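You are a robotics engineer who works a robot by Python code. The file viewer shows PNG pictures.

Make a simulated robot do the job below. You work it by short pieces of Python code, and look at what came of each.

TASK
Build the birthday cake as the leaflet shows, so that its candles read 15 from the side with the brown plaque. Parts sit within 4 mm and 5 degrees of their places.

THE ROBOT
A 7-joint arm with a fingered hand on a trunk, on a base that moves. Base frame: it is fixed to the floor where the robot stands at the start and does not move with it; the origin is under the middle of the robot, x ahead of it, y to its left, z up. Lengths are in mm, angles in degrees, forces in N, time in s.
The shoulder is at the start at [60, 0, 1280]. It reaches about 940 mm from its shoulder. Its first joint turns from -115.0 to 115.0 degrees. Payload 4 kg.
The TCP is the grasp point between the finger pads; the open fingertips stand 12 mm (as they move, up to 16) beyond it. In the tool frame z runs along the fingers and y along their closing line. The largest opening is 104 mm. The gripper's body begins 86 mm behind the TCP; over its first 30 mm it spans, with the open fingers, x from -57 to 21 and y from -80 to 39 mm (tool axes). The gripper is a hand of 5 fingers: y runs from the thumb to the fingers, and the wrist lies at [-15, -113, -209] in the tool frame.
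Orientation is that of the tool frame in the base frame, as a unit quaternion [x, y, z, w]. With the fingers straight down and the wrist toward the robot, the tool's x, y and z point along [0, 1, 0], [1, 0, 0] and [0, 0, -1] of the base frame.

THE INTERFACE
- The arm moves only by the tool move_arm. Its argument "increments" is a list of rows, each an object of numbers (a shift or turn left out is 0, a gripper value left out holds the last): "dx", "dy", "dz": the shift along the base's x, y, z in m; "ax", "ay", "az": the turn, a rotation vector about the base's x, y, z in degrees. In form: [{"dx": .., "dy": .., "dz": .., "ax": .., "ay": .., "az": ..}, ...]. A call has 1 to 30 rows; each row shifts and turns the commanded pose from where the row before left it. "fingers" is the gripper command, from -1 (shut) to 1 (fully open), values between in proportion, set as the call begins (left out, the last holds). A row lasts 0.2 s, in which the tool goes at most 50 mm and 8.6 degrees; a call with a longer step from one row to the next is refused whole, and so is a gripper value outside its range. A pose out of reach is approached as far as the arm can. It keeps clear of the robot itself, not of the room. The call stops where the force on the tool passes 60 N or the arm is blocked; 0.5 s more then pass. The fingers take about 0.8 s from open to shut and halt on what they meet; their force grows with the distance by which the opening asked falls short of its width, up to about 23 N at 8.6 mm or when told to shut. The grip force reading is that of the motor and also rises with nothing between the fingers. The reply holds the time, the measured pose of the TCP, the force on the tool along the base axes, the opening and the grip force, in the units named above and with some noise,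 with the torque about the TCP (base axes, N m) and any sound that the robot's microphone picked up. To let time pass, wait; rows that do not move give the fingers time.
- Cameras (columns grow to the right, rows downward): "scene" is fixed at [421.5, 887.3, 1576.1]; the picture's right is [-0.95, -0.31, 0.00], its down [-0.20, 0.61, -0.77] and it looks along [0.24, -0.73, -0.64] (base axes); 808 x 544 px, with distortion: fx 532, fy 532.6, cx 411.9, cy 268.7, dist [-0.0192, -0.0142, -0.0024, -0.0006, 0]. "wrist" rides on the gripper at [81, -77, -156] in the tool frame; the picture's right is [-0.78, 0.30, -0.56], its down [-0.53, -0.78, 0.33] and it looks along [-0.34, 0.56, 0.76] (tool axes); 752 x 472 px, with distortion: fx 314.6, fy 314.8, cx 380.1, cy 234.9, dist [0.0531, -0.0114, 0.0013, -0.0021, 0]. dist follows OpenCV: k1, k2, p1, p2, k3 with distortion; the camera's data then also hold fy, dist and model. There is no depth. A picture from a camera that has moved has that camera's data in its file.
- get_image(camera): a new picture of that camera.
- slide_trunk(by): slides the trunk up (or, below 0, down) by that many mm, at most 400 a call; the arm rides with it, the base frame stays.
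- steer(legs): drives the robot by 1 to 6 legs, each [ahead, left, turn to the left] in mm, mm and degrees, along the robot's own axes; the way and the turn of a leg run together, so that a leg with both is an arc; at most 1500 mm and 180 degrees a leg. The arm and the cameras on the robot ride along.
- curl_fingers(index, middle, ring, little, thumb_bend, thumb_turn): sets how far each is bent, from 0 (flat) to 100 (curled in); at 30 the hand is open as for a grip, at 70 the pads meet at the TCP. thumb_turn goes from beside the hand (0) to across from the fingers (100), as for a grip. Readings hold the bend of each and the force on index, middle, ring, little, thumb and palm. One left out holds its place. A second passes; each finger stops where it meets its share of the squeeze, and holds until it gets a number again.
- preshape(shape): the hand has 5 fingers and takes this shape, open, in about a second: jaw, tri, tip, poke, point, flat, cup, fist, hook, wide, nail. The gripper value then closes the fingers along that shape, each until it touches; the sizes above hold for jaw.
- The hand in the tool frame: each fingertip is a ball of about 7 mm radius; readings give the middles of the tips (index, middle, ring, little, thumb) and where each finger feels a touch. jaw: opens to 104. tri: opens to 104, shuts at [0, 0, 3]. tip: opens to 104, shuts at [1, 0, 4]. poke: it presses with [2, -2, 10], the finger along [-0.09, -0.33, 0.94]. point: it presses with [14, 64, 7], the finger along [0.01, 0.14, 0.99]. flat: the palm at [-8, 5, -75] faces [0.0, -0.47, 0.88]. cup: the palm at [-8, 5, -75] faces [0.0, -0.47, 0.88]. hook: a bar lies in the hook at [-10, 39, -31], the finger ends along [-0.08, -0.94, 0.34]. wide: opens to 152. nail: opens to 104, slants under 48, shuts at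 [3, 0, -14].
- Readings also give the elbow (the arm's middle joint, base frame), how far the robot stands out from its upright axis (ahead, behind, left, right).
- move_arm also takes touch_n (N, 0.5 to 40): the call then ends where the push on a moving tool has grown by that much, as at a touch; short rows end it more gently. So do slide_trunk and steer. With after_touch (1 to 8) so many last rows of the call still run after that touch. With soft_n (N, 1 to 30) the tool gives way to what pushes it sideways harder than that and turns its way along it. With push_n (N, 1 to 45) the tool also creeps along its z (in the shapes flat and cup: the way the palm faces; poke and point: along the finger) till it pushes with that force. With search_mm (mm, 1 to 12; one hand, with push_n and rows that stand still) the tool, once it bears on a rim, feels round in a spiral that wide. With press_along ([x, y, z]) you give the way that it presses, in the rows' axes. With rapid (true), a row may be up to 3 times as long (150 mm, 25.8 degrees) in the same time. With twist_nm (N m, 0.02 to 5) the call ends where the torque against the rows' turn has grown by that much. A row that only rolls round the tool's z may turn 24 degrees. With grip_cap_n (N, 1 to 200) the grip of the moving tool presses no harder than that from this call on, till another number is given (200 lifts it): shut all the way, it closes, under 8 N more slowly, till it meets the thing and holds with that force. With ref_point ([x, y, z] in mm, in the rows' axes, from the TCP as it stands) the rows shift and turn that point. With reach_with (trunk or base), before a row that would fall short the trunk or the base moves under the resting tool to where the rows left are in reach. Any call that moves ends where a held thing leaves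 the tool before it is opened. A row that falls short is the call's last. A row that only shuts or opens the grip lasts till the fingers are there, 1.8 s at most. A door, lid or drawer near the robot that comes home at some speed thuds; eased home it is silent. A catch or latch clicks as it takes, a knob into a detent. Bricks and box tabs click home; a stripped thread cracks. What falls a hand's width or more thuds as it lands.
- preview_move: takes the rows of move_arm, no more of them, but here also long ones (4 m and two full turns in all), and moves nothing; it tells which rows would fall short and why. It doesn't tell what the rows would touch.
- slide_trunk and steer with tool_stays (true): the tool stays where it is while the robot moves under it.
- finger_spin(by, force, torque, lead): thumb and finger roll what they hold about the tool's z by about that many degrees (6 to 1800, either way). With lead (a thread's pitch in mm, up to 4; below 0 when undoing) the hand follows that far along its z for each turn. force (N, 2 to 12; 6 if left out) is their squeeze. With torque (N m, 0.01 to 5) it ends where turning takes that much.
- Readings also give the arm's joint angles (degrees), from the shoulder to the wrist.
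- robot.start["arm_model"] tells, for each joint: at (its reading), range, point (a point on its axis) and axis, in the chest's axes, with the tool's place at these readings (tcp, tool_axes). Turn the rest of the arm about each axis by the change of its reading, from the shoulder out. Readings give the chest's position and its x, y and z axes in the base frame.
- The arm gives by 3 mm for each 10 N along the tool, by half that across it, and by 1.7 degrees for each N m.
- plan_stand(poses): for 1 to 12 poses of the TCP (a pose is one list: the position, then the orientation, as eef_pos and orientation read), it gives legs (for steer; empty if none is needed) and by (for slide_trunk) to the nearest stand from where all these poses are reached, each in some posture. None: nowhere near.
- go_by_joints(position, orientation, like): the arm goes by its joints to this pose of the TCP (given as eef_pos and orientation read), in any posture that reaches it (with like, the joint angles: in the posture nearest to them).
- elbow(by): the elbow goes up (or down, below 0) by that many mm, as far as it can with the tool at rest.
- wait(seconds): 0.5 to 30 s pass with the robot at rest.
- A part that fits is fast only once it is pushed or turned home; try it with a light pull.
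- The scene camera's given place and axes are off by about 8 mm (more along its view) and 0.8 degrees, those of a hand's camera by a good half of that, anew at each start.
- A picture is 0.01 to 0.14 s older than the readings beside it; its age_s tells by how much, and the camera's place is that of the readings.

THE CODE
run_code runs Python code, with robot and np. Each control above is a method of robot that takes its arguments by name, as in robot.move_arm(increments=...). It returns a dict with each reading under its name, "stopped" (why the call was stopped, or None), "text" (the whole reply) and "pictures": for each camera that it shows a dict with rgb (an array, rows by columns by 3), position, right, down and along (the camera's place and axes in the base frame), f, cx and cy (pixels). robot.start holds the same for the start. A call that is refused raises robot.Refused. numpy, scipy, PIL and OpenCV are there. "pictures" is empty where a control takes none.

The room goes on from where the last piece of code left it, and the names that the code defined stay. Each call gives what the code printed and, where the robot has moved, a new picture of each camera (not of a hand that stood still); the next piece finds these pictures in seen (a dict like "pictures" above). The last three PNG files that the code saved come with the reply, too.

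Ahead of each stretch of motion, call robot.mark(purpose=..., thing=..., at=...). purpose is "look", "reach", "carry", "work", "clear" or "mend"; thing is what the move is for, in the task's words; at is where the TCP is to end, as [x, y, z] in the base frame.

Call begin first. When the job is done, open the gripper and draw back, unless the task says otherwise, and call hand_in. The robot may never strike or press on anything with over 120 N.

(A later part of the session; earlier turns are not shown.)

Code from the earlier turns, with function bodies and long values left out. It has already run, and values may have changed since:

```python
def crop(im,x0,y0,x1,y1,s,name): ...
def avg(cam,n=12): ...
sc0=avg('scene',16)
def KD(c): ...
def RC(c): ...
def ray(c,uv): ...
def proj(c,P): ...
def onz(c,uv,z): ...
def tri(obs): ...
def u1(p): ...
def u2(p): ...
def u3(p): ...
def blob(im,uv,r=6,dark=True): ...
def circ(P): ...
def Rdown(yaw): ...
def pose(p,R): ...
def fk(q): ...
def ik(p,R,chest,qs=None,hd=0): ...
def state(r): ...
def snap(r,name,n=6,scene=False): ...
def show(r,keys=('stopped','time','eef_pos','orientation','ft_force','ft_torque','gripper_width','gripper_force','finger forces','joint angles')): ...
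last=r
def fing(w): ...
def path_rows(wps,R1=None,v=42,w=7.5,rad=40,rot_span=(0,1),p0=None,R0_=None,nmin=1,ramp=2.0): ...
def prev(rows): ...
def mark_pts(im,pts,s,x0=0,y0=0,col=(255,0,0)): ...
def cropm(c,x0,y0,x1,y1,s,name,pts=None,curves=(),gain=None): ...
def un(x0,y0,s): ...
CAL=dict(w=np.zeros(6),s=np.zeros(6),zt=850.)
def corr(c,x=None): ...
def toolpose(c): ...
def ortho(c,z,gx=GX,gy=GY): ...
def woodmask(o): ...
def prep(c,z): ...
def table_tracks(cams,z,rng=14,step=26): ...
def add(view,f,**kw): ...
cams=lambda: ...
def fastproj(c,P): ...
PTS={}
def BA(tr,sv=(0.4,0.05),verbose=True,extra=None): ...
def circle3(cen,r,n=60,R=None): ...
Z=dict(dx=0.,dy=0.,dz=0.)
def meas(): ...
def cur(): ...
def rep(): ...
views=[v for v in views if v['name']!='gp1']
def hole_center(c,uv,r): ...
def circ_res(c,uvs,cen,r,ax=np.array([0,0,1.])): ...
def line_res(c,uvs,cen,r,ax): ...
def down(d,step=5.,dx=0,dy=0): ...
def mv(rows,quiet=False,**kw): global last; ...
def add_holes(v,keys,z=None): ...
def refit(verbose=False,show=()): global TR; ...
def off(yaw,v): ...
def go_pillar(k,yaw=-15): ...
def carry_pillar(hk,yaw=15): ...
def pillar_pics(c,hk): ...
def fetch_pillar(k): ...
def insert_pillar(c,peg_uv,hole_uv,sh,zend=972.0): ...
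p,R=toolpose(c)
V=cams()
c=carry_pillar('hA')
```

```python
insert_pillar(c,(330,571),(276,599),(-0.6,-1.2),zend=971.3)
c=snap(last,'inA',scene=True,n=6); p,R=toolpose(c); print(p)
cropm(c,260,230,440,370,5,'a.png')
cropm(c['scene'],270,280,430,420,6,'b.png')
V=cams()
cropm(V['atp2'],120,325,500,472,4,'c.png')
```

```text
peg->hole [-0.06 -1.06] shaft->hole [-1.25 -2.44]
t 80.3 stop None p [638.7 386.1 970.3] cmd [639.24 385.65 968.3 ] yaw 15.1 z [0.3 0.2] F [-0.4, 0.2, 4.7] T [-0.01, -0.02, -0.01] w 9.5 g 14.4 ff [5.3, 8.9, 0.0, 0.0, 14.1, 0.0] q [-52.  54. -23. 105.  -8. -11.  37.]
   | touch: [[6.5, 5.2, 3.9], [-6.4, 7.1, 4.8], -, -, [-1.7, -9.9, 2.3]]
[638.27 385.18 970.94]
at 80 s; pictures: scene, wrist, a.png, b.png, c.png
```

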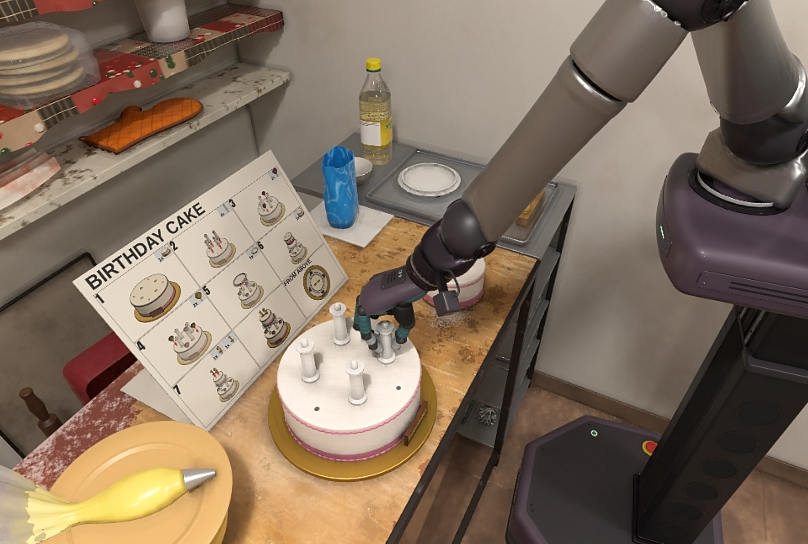

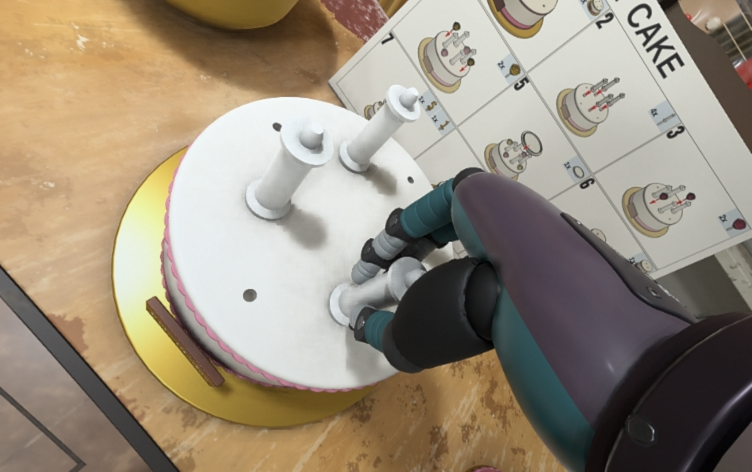

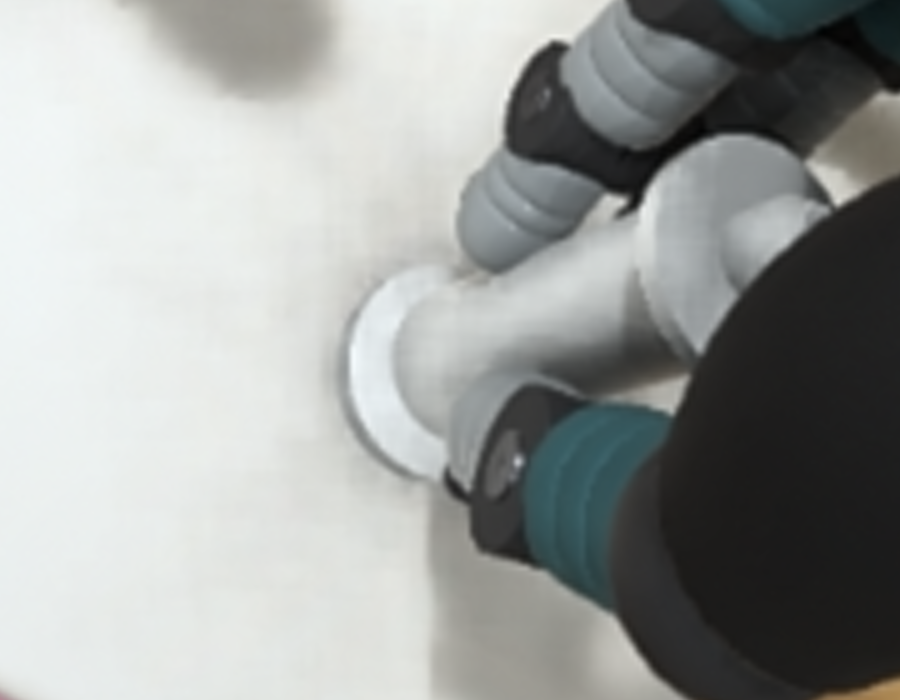

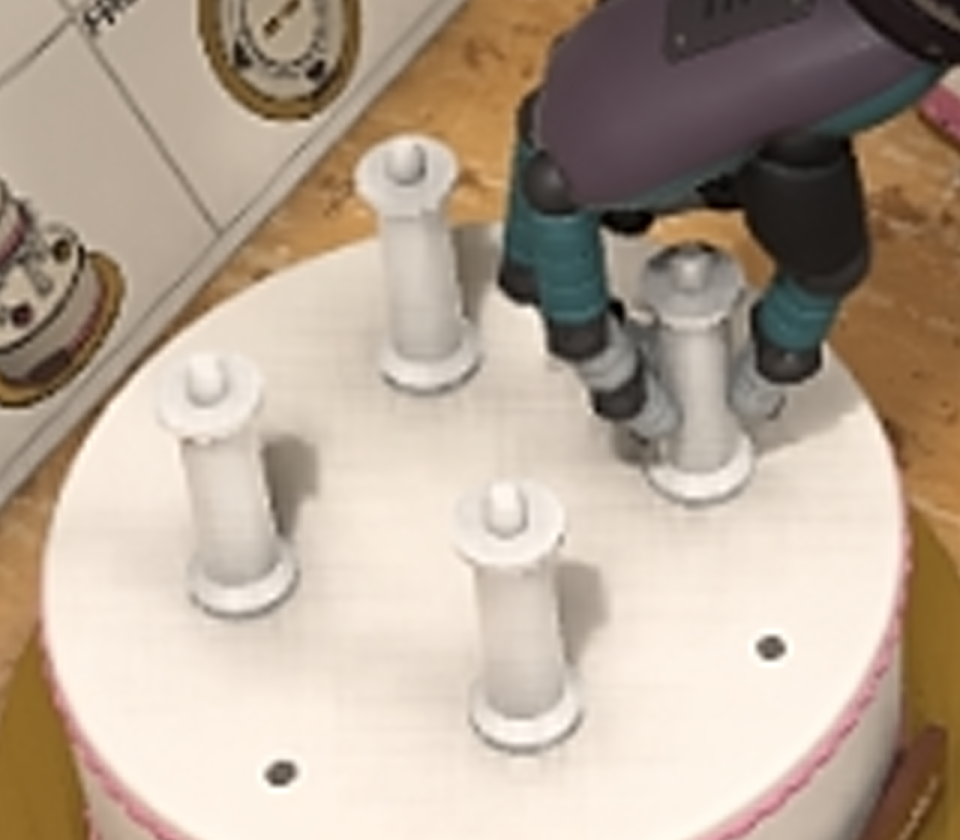

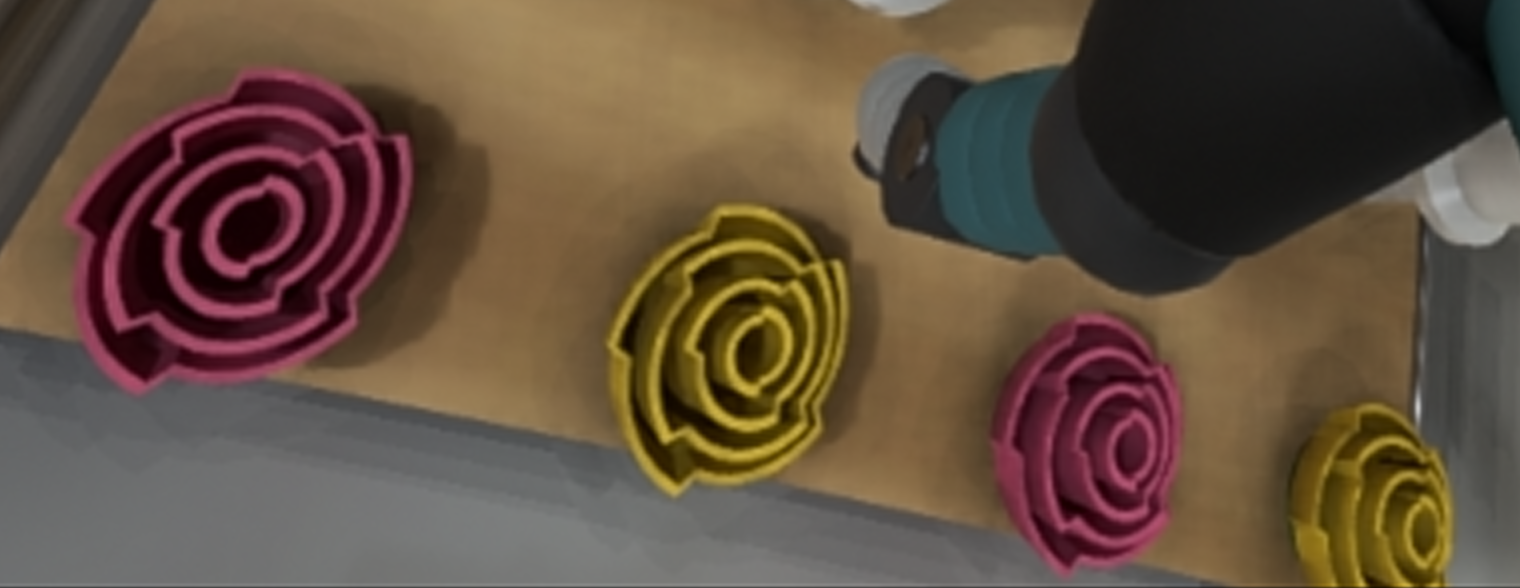

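```python
for n in ('nearhA','inA'): add_holes(V[n],['hF','hK'])
f=un(120,325,4)
add('atp2',f,r1=(253,227),r2=(757,351),r3=(1130,447),r4=(1424,530),ra=(139,391),rb=(69,219),rc=(408,138),rd=(676,492),re=(613,342),rf=(840,260))
add('atp2',lambda p:np.array(p,float),bFL=(211.5,239.3))
cropm(V['atp3'],120,325,500,472,4,'a.png')
cropm(V['atp4'],120,325,500,472,4,'b.png')
cropm(V['atp1'],230,350,550,472,4,'c.png')
```

```text
at 80 s; pictures: a.png, b.png, c.png
```

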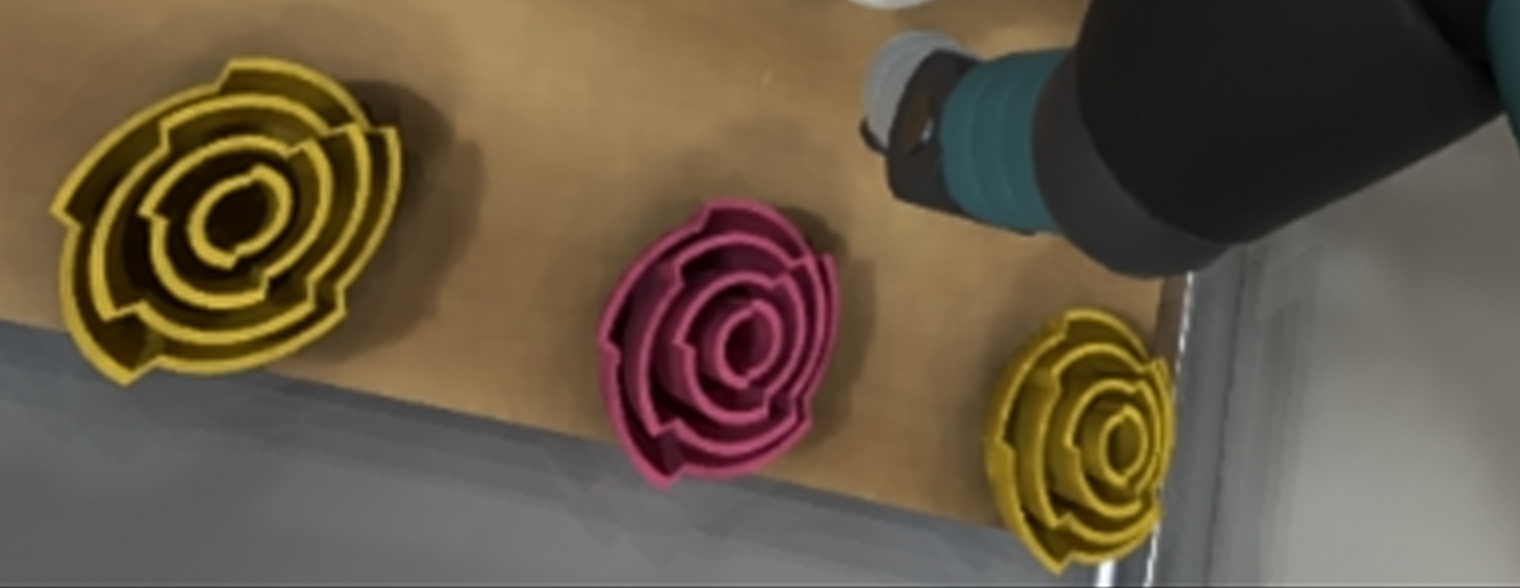

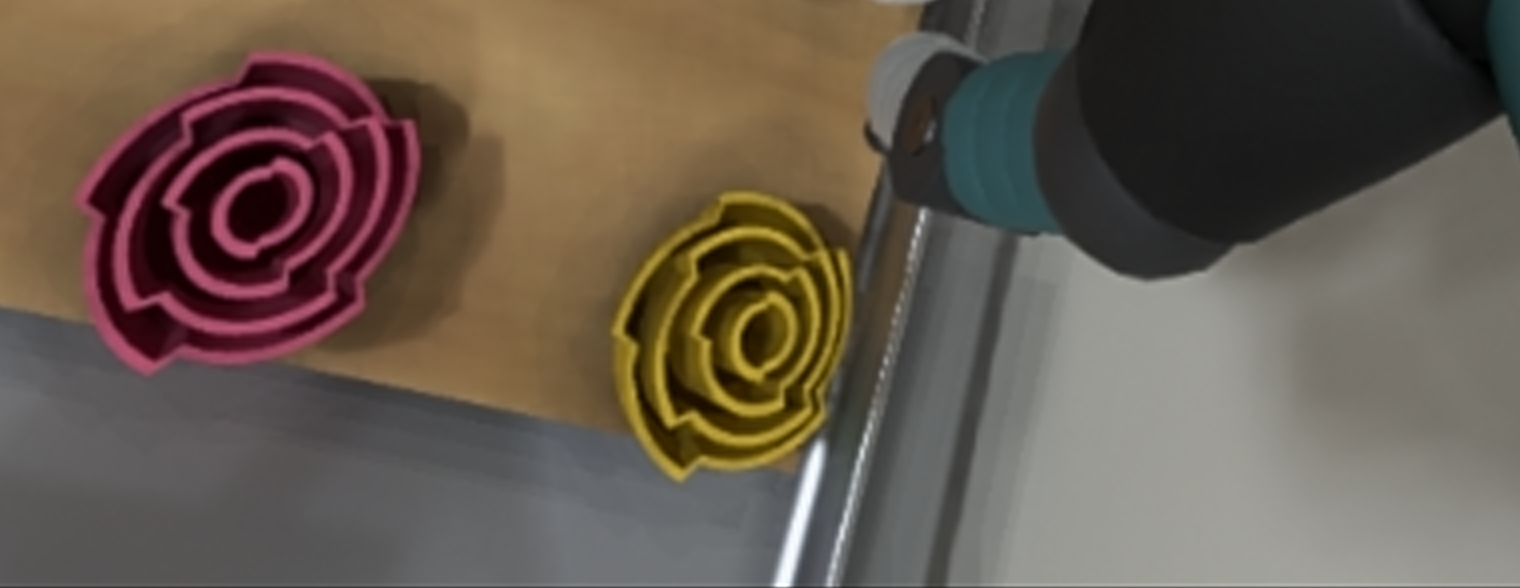

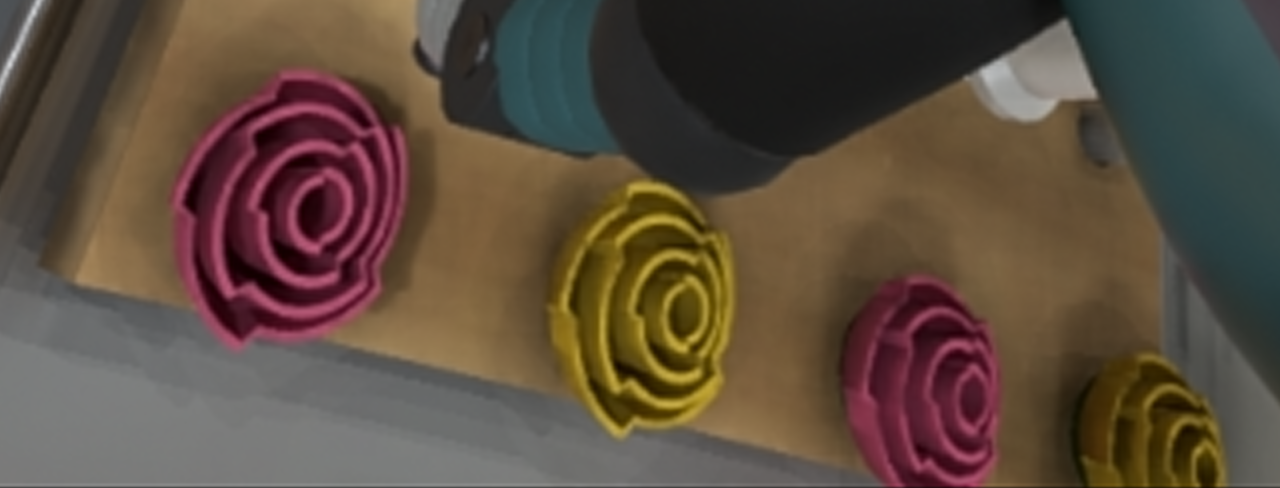

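```python
add('atp3',f,r2=(240,215),r3=(748,343),r4=(1123,444),rd=(124,383),re=(54,209),rf=(396,129))
add('atp4',f,r3=(262,207),r4=(764,335))
add('atp1',un(230,350,4),r1=(320,209),r2=(684,312),r3=(972,400),ra=(238,348),rb=(174,203),rc=(399,125),rd=(621,436),re=(551,303),bNL=(77,281))
for k,uvs in {'k1':{'atp2':(233,277),'atp3':(108,227.5)},'k2':{'atp3':(231,275.5),'atp4':(113.5,226.5)},'k3':{'atp4':(235,274.5)}}.items():
    pass
refit(show=['r1','r2','r3','r4','ra','rb','rc','rd','re','rf','bNL','bFL','hF','hK','hL','hR']); print(CAL)
for a,b in [('ra','r1'),('rb','r1'),('rc','r1'),('rd','r2'),('re','r2'),('rf','r2')]: print(a,np.linalg.norm((PTS[a]-PTS[b])[:2]),PTS[a][2]-PTS[b][2])
cs=corr(sc0)
cropm(sc0,475,160,535,225,16,'a.png',None,[proj(cs,circle3(PTS[k]-[0,0,dz],r,30)) for k in('r1','r2') for dz,r in((6,19),(25,10))])
```

```text
r1 [ 579.45 -144.51  896.4 ]
r2 [ 568.89 -211.52  896.31]
r3 [ 558.33 -278.56  896.61]
r4 [ 547.78 -346.04  896.53]
ra [ 561.78 -139.55  887.91]
rb [ 578.77 -126.27  886.71]
rc [ 591.35 -159.69  886.36]
rd [ 551.07 -206.79  887.55]
re [ 568.17 -193.34  883.98]
rf [ 580.75 -226.69  886.77]
bNL [ 567.47 -119.93  870.13]
bFL [ 661.87 -134.85  870.64]
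hF [600.96 432.53 936.02]
hK [770.21 406.01 937.03]
hL [699.08 503.97 936.27]
hR [672.37 334.42 936.38]
{'w': array([ 5.55,  2.23,  1.69, -0.31, -0.5 , -0.09]), 's': array([-6.27, -2.62,  0.78, -0.41, -0.11, -0.1 ]), 'zt': np.float64(841.0814468052881)}
ra 18.353691911289474 -8.489586258315512
rb 18.24718657928158 -9.69561658650116
rc 19.295182630932267 -10.03879185810706
rd 18.432418106506233 -8.758739884370925
re 18.191853095375542 -12.33349513178075
rf 19.259590057199013 -9.535698051434906
at 80 s; pictures: a.png
```

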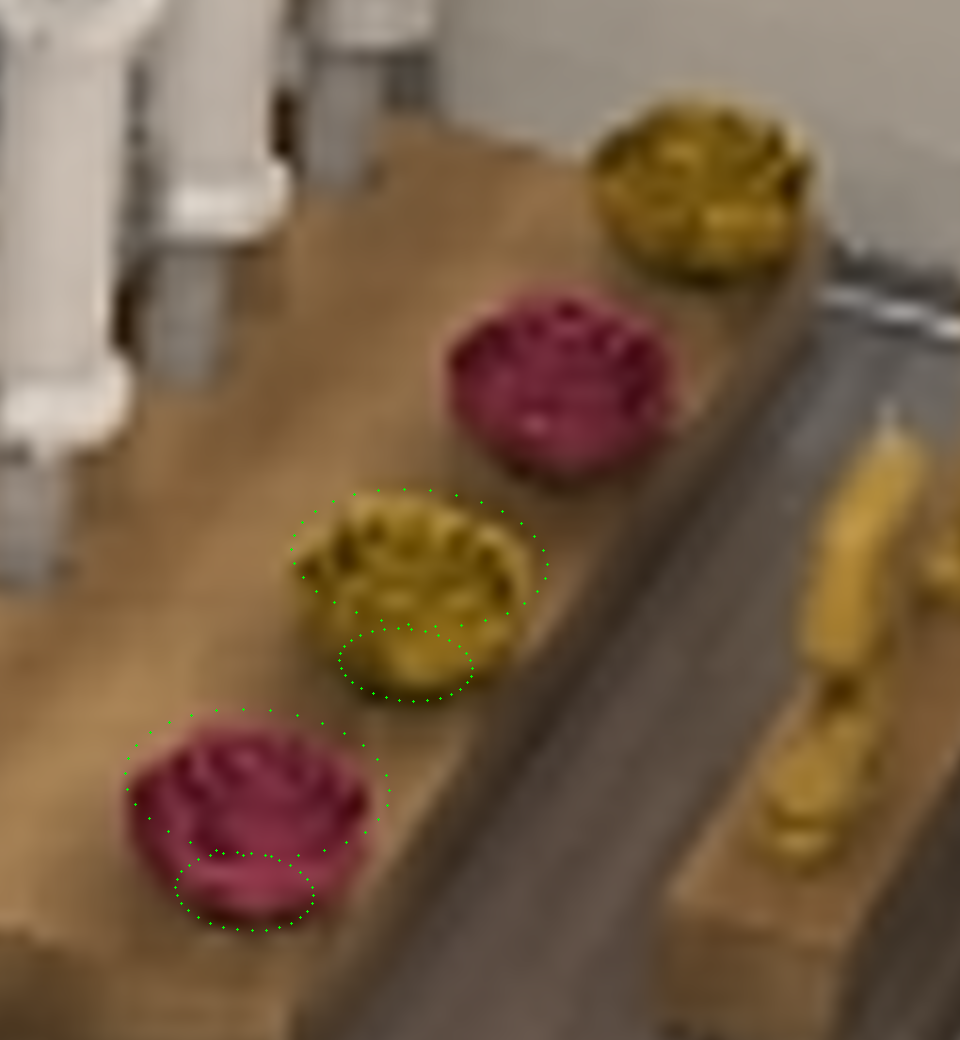

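```python
def fetch_rose(k,yaw,w0,rise=1075,wopen=54):
    g=PTS[k].copy()+off(yaw,[0.3,0.7,0]); g[2]=887; p=cur()[0]
    rows=path_rows([[p[0],p[1],rise],[(p[0]+g[0])/2,(p[1]+g[1])/2-60,rise-10],[g[0],g[1],985],g],Rdown(yaw),v=46,rad=45,rot_span=(.17,.8),ramp=2.5)
    print(g,len(rows))
    if 'every row is in reach' not in prev(rows): return None
    robot.mark(purpose='clear',thing=w0[0],at=p.tolist())
    mv([Z],fingers=fing(w0[1]),quiet=True)
    robot.mark(purpose='reach',thing='pink rose' if k in('r1','r3') else 'yellow rose',at=g.tolist())
    mv(rows,fingers=fing(wopen))
    c=snap(last,'at'+k,scene=True); cc=corr(c); p,R=toolpose(c)
    cropm(c,270,190,470,400,5,'a.png',proj(cc,np.r_[[PTS[k]],[p-[0,0,-9.5]]]),[proj(cc,circle3(p+[0,0,0],18))])
    return c
c=fetch_rose('r1',-40,('pillar',54))
cropm(c['scene'],270,280,430,420,6,'b.png')
cropm(c['scene'],440,130,560,240,8,'c.png')
```

```text
[ 580.18 -144.73  887.  ] 18
preview: every row is in reach
fingertips at the last pose, as now bent (base frame): [[591.0, -142.0, 882.0], [580.0, -158.0, 883.0], [558.0, -161.0, 951.0], [551.0, -169.0, 956.0], [568.0, -134.0, 883.0]]
t 87.7 stop None p [ 580.  -144.2  887.2] cmd [ 580.18 -144.73  887.  ] yaw -39.8 z [0.3 0.1] F [-0.4, 0.7, 0.3] T [0.0, -0.01, -0.01] w 54.4 g 0.0 ff [0.0, 0.0, 0.0, 0.0, 0.0, 0.0] q [ 11.  67. -25. 110. -15. -31.  41.]
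at 88 s; pictures: scene, wrist, a.png, b.png, c.png
```

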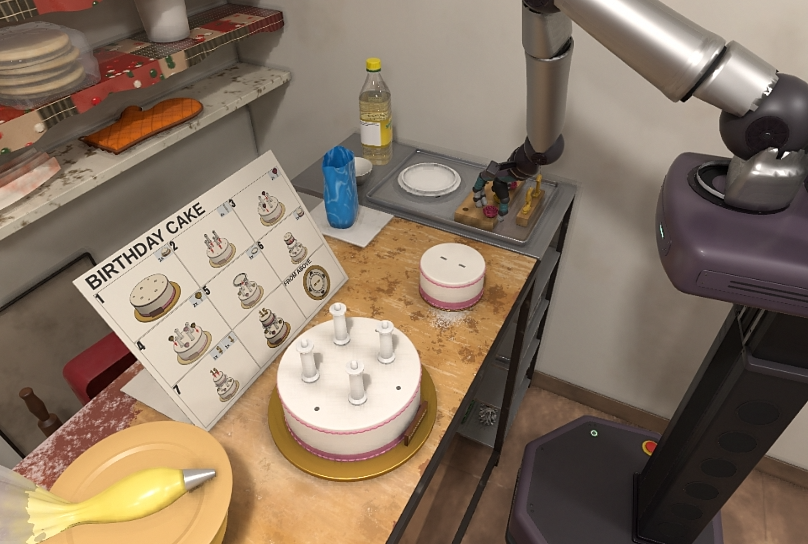

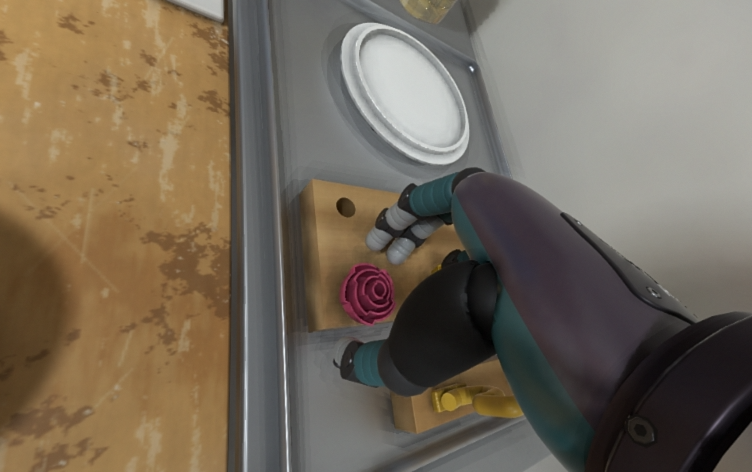

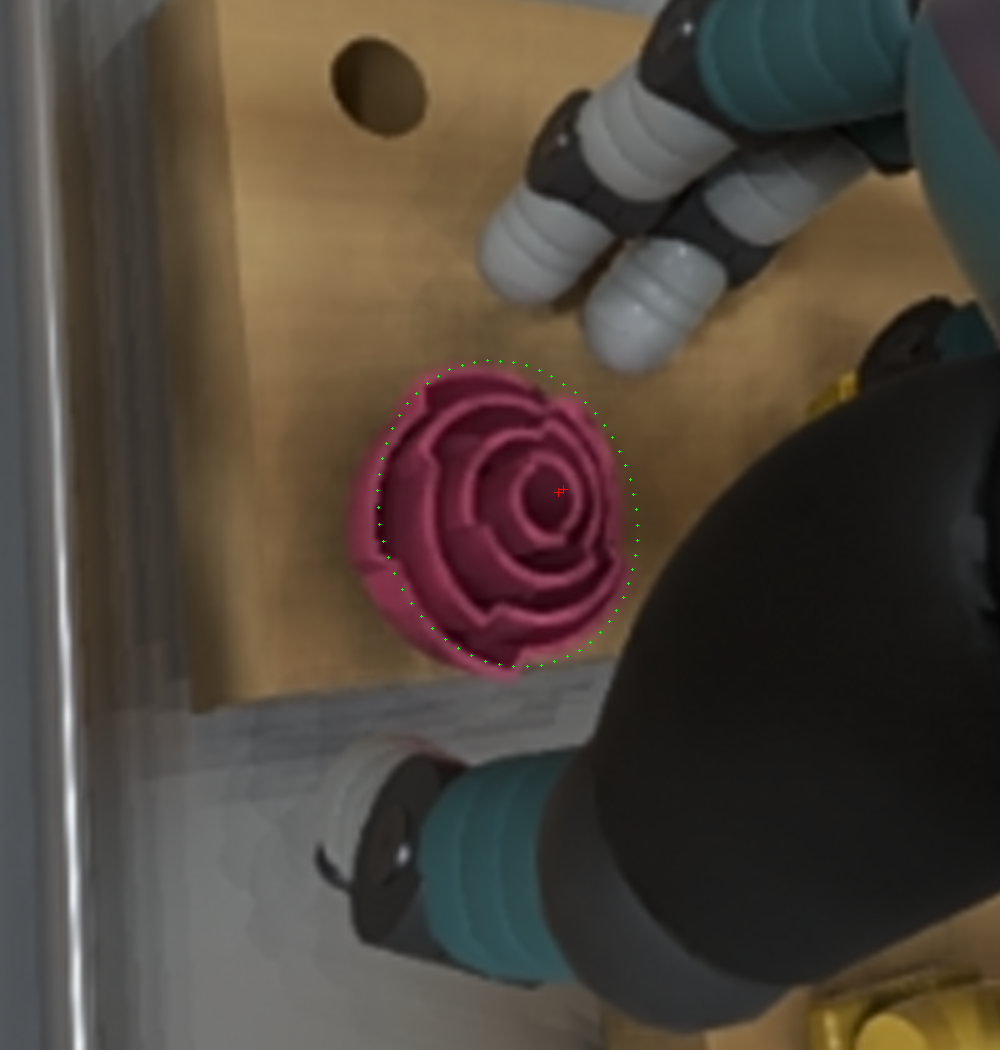

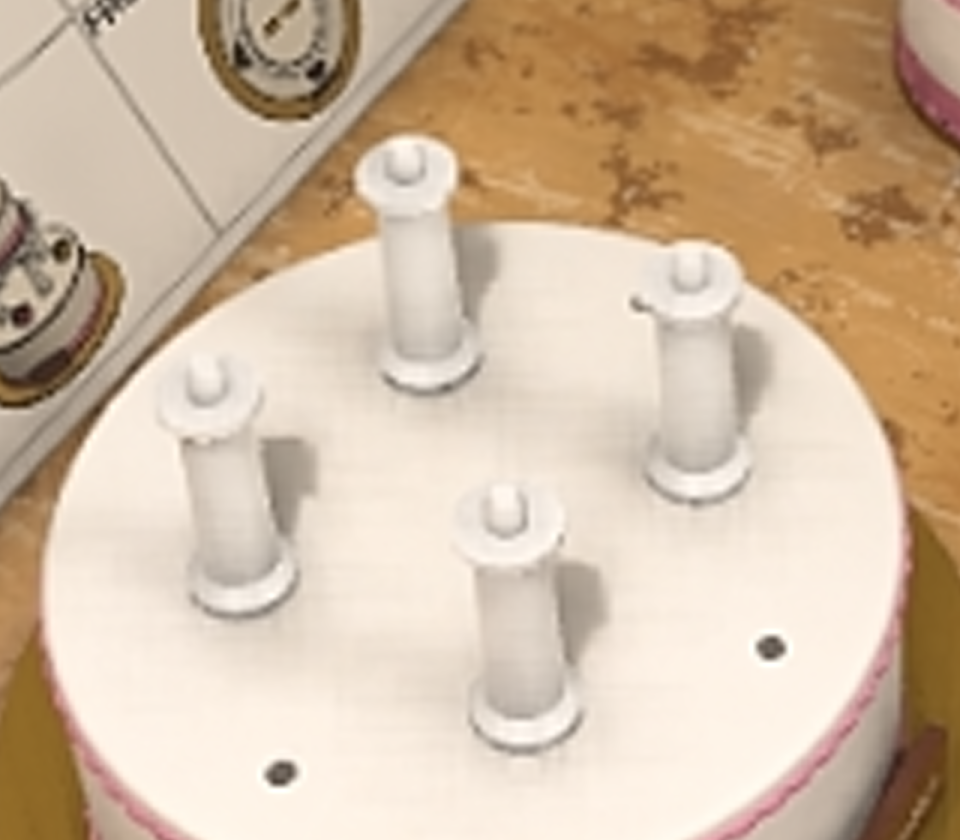

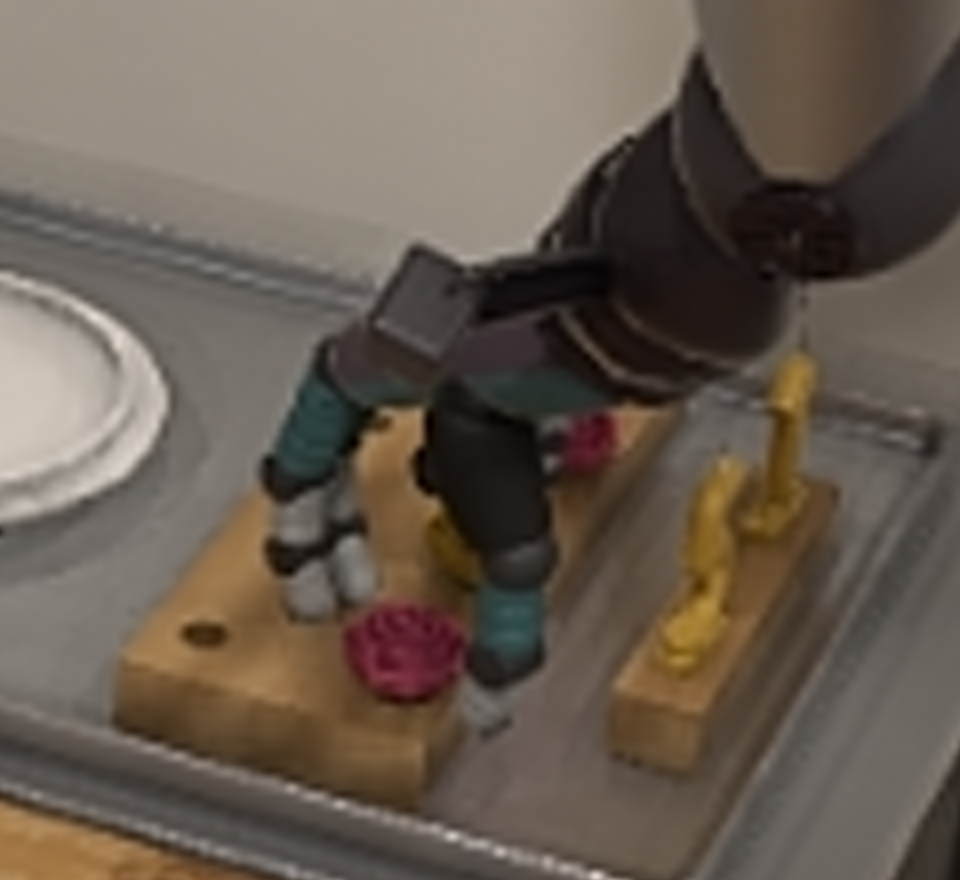

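```python
add('atr1',un(270,190,5),r1=(548,497))
robot.mark(purpose='reach',thing='pink rose',at=cur()[0].tolist())
mv([Z],fingers=-1,grip_cap_n=8); print(last['fingertips'])
c=snap(last,'gr1',scene=True); cc=corr(c); p,R=toolpose(c)
cropm(c,270,190,470,400,5,'a.png',proj(cc,np.r_[[PTS['r1']],[p-[0,0,-9.5]]]),[proj(cc,circle3(p+[0,0,0],18))])
cropm(c['scene'],460,170,530,240,12,'c.png')
def rose_rows(hk,yaw,zh=995,zc=1075):
    p=cur()[0]; tgt=PTS[hk]+off(yaw,[0.3,0.7,0]); tgt[2]=zh
    up=[dict(dx=0.,dy=0.,dz=d/1e3) for d in (5,10,16)]
    return tgt,up+path_rows([[p[0],p[1],1010],[(p[0]+tgt[0])/2,(p[1]+tgt[1])/2-30,zc+10],[tgt[0],tgt[1],zc+10],tgt],Rdown(yaw),p0=p+[0,0,31],v=46,rad=35,rot_span=(.1,.8),ramp=2.5)
tgt,rows=rose_rows('hF',-99); print(len(rows)); prev(rows)
```

```text
t 89.4 stop None p [ 580.  -144.1  887.3] cmd [ 580.18 -144.73  887.  ] yaw -39.8 z [0.3 0.1] F [0.0, -0.1, 1.1] T [0.01, 0.01, 0.02] w 28.3 g 8.1 ff [4.0, 4.1, 0.1, 0.0, 7.7, 0.0] q [ 11.  67. -25. 110. -15. -31.  41.]
   | mean force: [-0.1, -0.01, 0.03]
   | touch: [[6.6, 15.4, 2.3], [-6.5, 14.6, 2.9], -, -, [-0.4, -17.7, 2.2]]
[[8.6, 19.9, 4.1], [-7.9, 20.0, 3.1], [-24.9, -6.6, -59.6], [-36.3, -8.0, -64.6], [-0.5, -22.3, 3.1]]
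22
preview: every row is in reach
fingertips at the last pose, as now bent (base frame): [[606.0, 412.0, 990.0], [589.0, 414.0, 991.0], [576.0, 444.0, 1053.0], [566.0, 447.0, 1059.0], [603.0, 455.0, 991.0]]
at 89 s; pictures: scene, wrist, a.png, c.png
```

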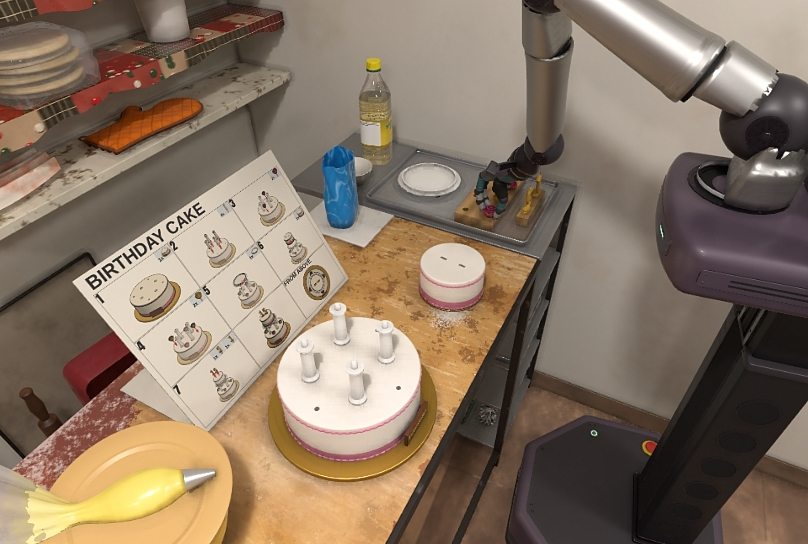

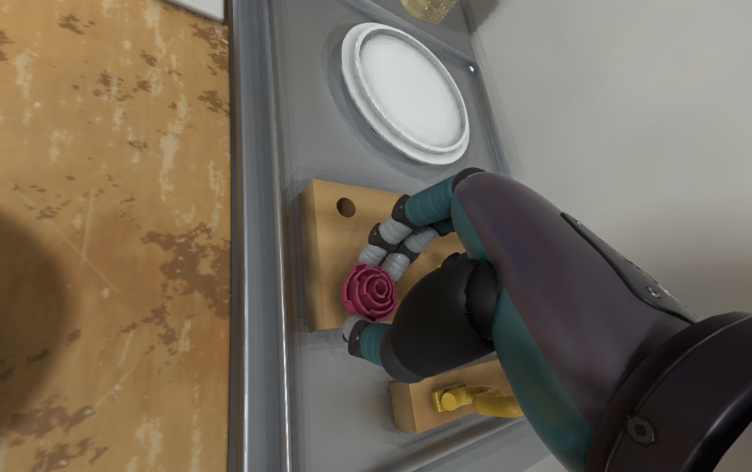

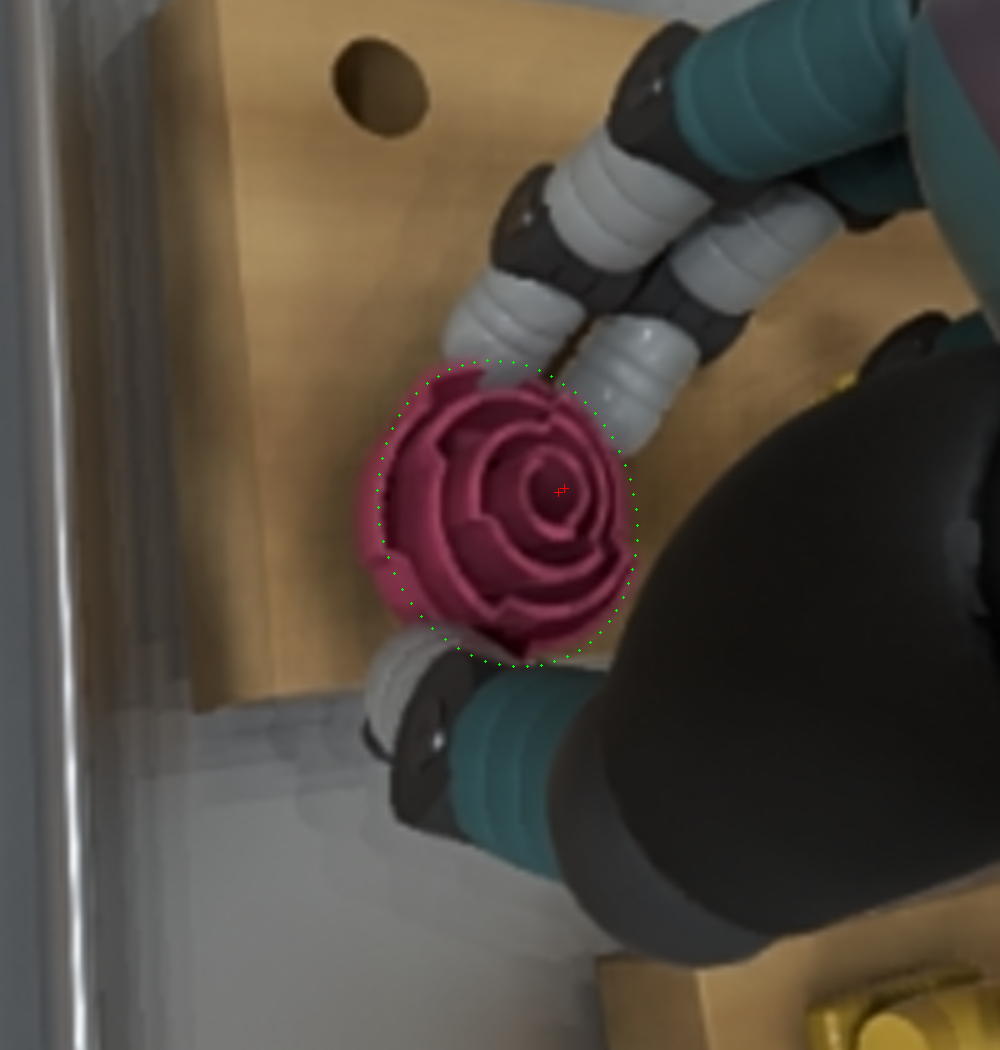

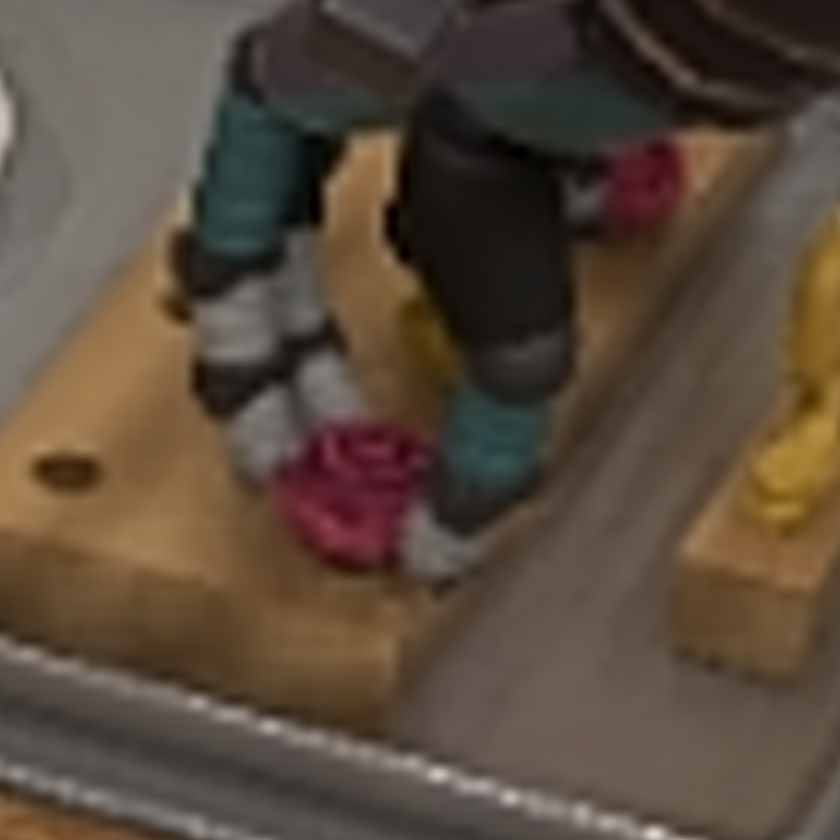

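```python
views=[v for v in views if v['name']!='gr1']
robot.mark(purpose='carry',thing='pink rose',at=[float(tgt[0]),float(tgt[1]),952])
mv(rows)
def rose_pics(c,hk):
    p,R=toolpose(c); cb=corr(c); cs=corr(c['scene']); u=proj(cs,PTS[hk])
    cropm(c,290,240,420,345,9,'a.png',proj(cb,np.r_[[PTS[hk]],[p+R.apply([0,-.7,-9.5])],[p+R.apply([0,-.7,41])]]))
    cropm(c['scene'],u[0]-40,u[1]-65,u[0]+40,u[1]+15,12,'b.png',proj(cs,np.r_[[PTS[hk]],[p+R.apply([0,-.7,41])]]))
    return un(290,240,9),un(int(u[0]-40),int(u[1]-65),12)
c=snap(last,'nearF',scene=True,n=8); fw,fs=rose_pics(c,'hF')
```

```text
t 95.2 stop None p [599.8 432.6 993.4] cmd [601.14 431.79 995.  ] yaw -98.8 z [0. 0.] F [-1.0, 0.2, 0.9] T [-0.02, -0.02, 0.01] w 26.2 g 7.8 ff [4.3, 4.7, 0.1, 0.1, 8.5, 0.0] q [-71.  80. -56.  61.  30.  87. 126.]
   | touch: [[7.0, 15.2, 3.1], [-7.3, 15.3, 3.3], -, -, [-1.2, -18.5, 3.1]]
at 95 s; pictures: scene, wrist, a.png, b.png
```

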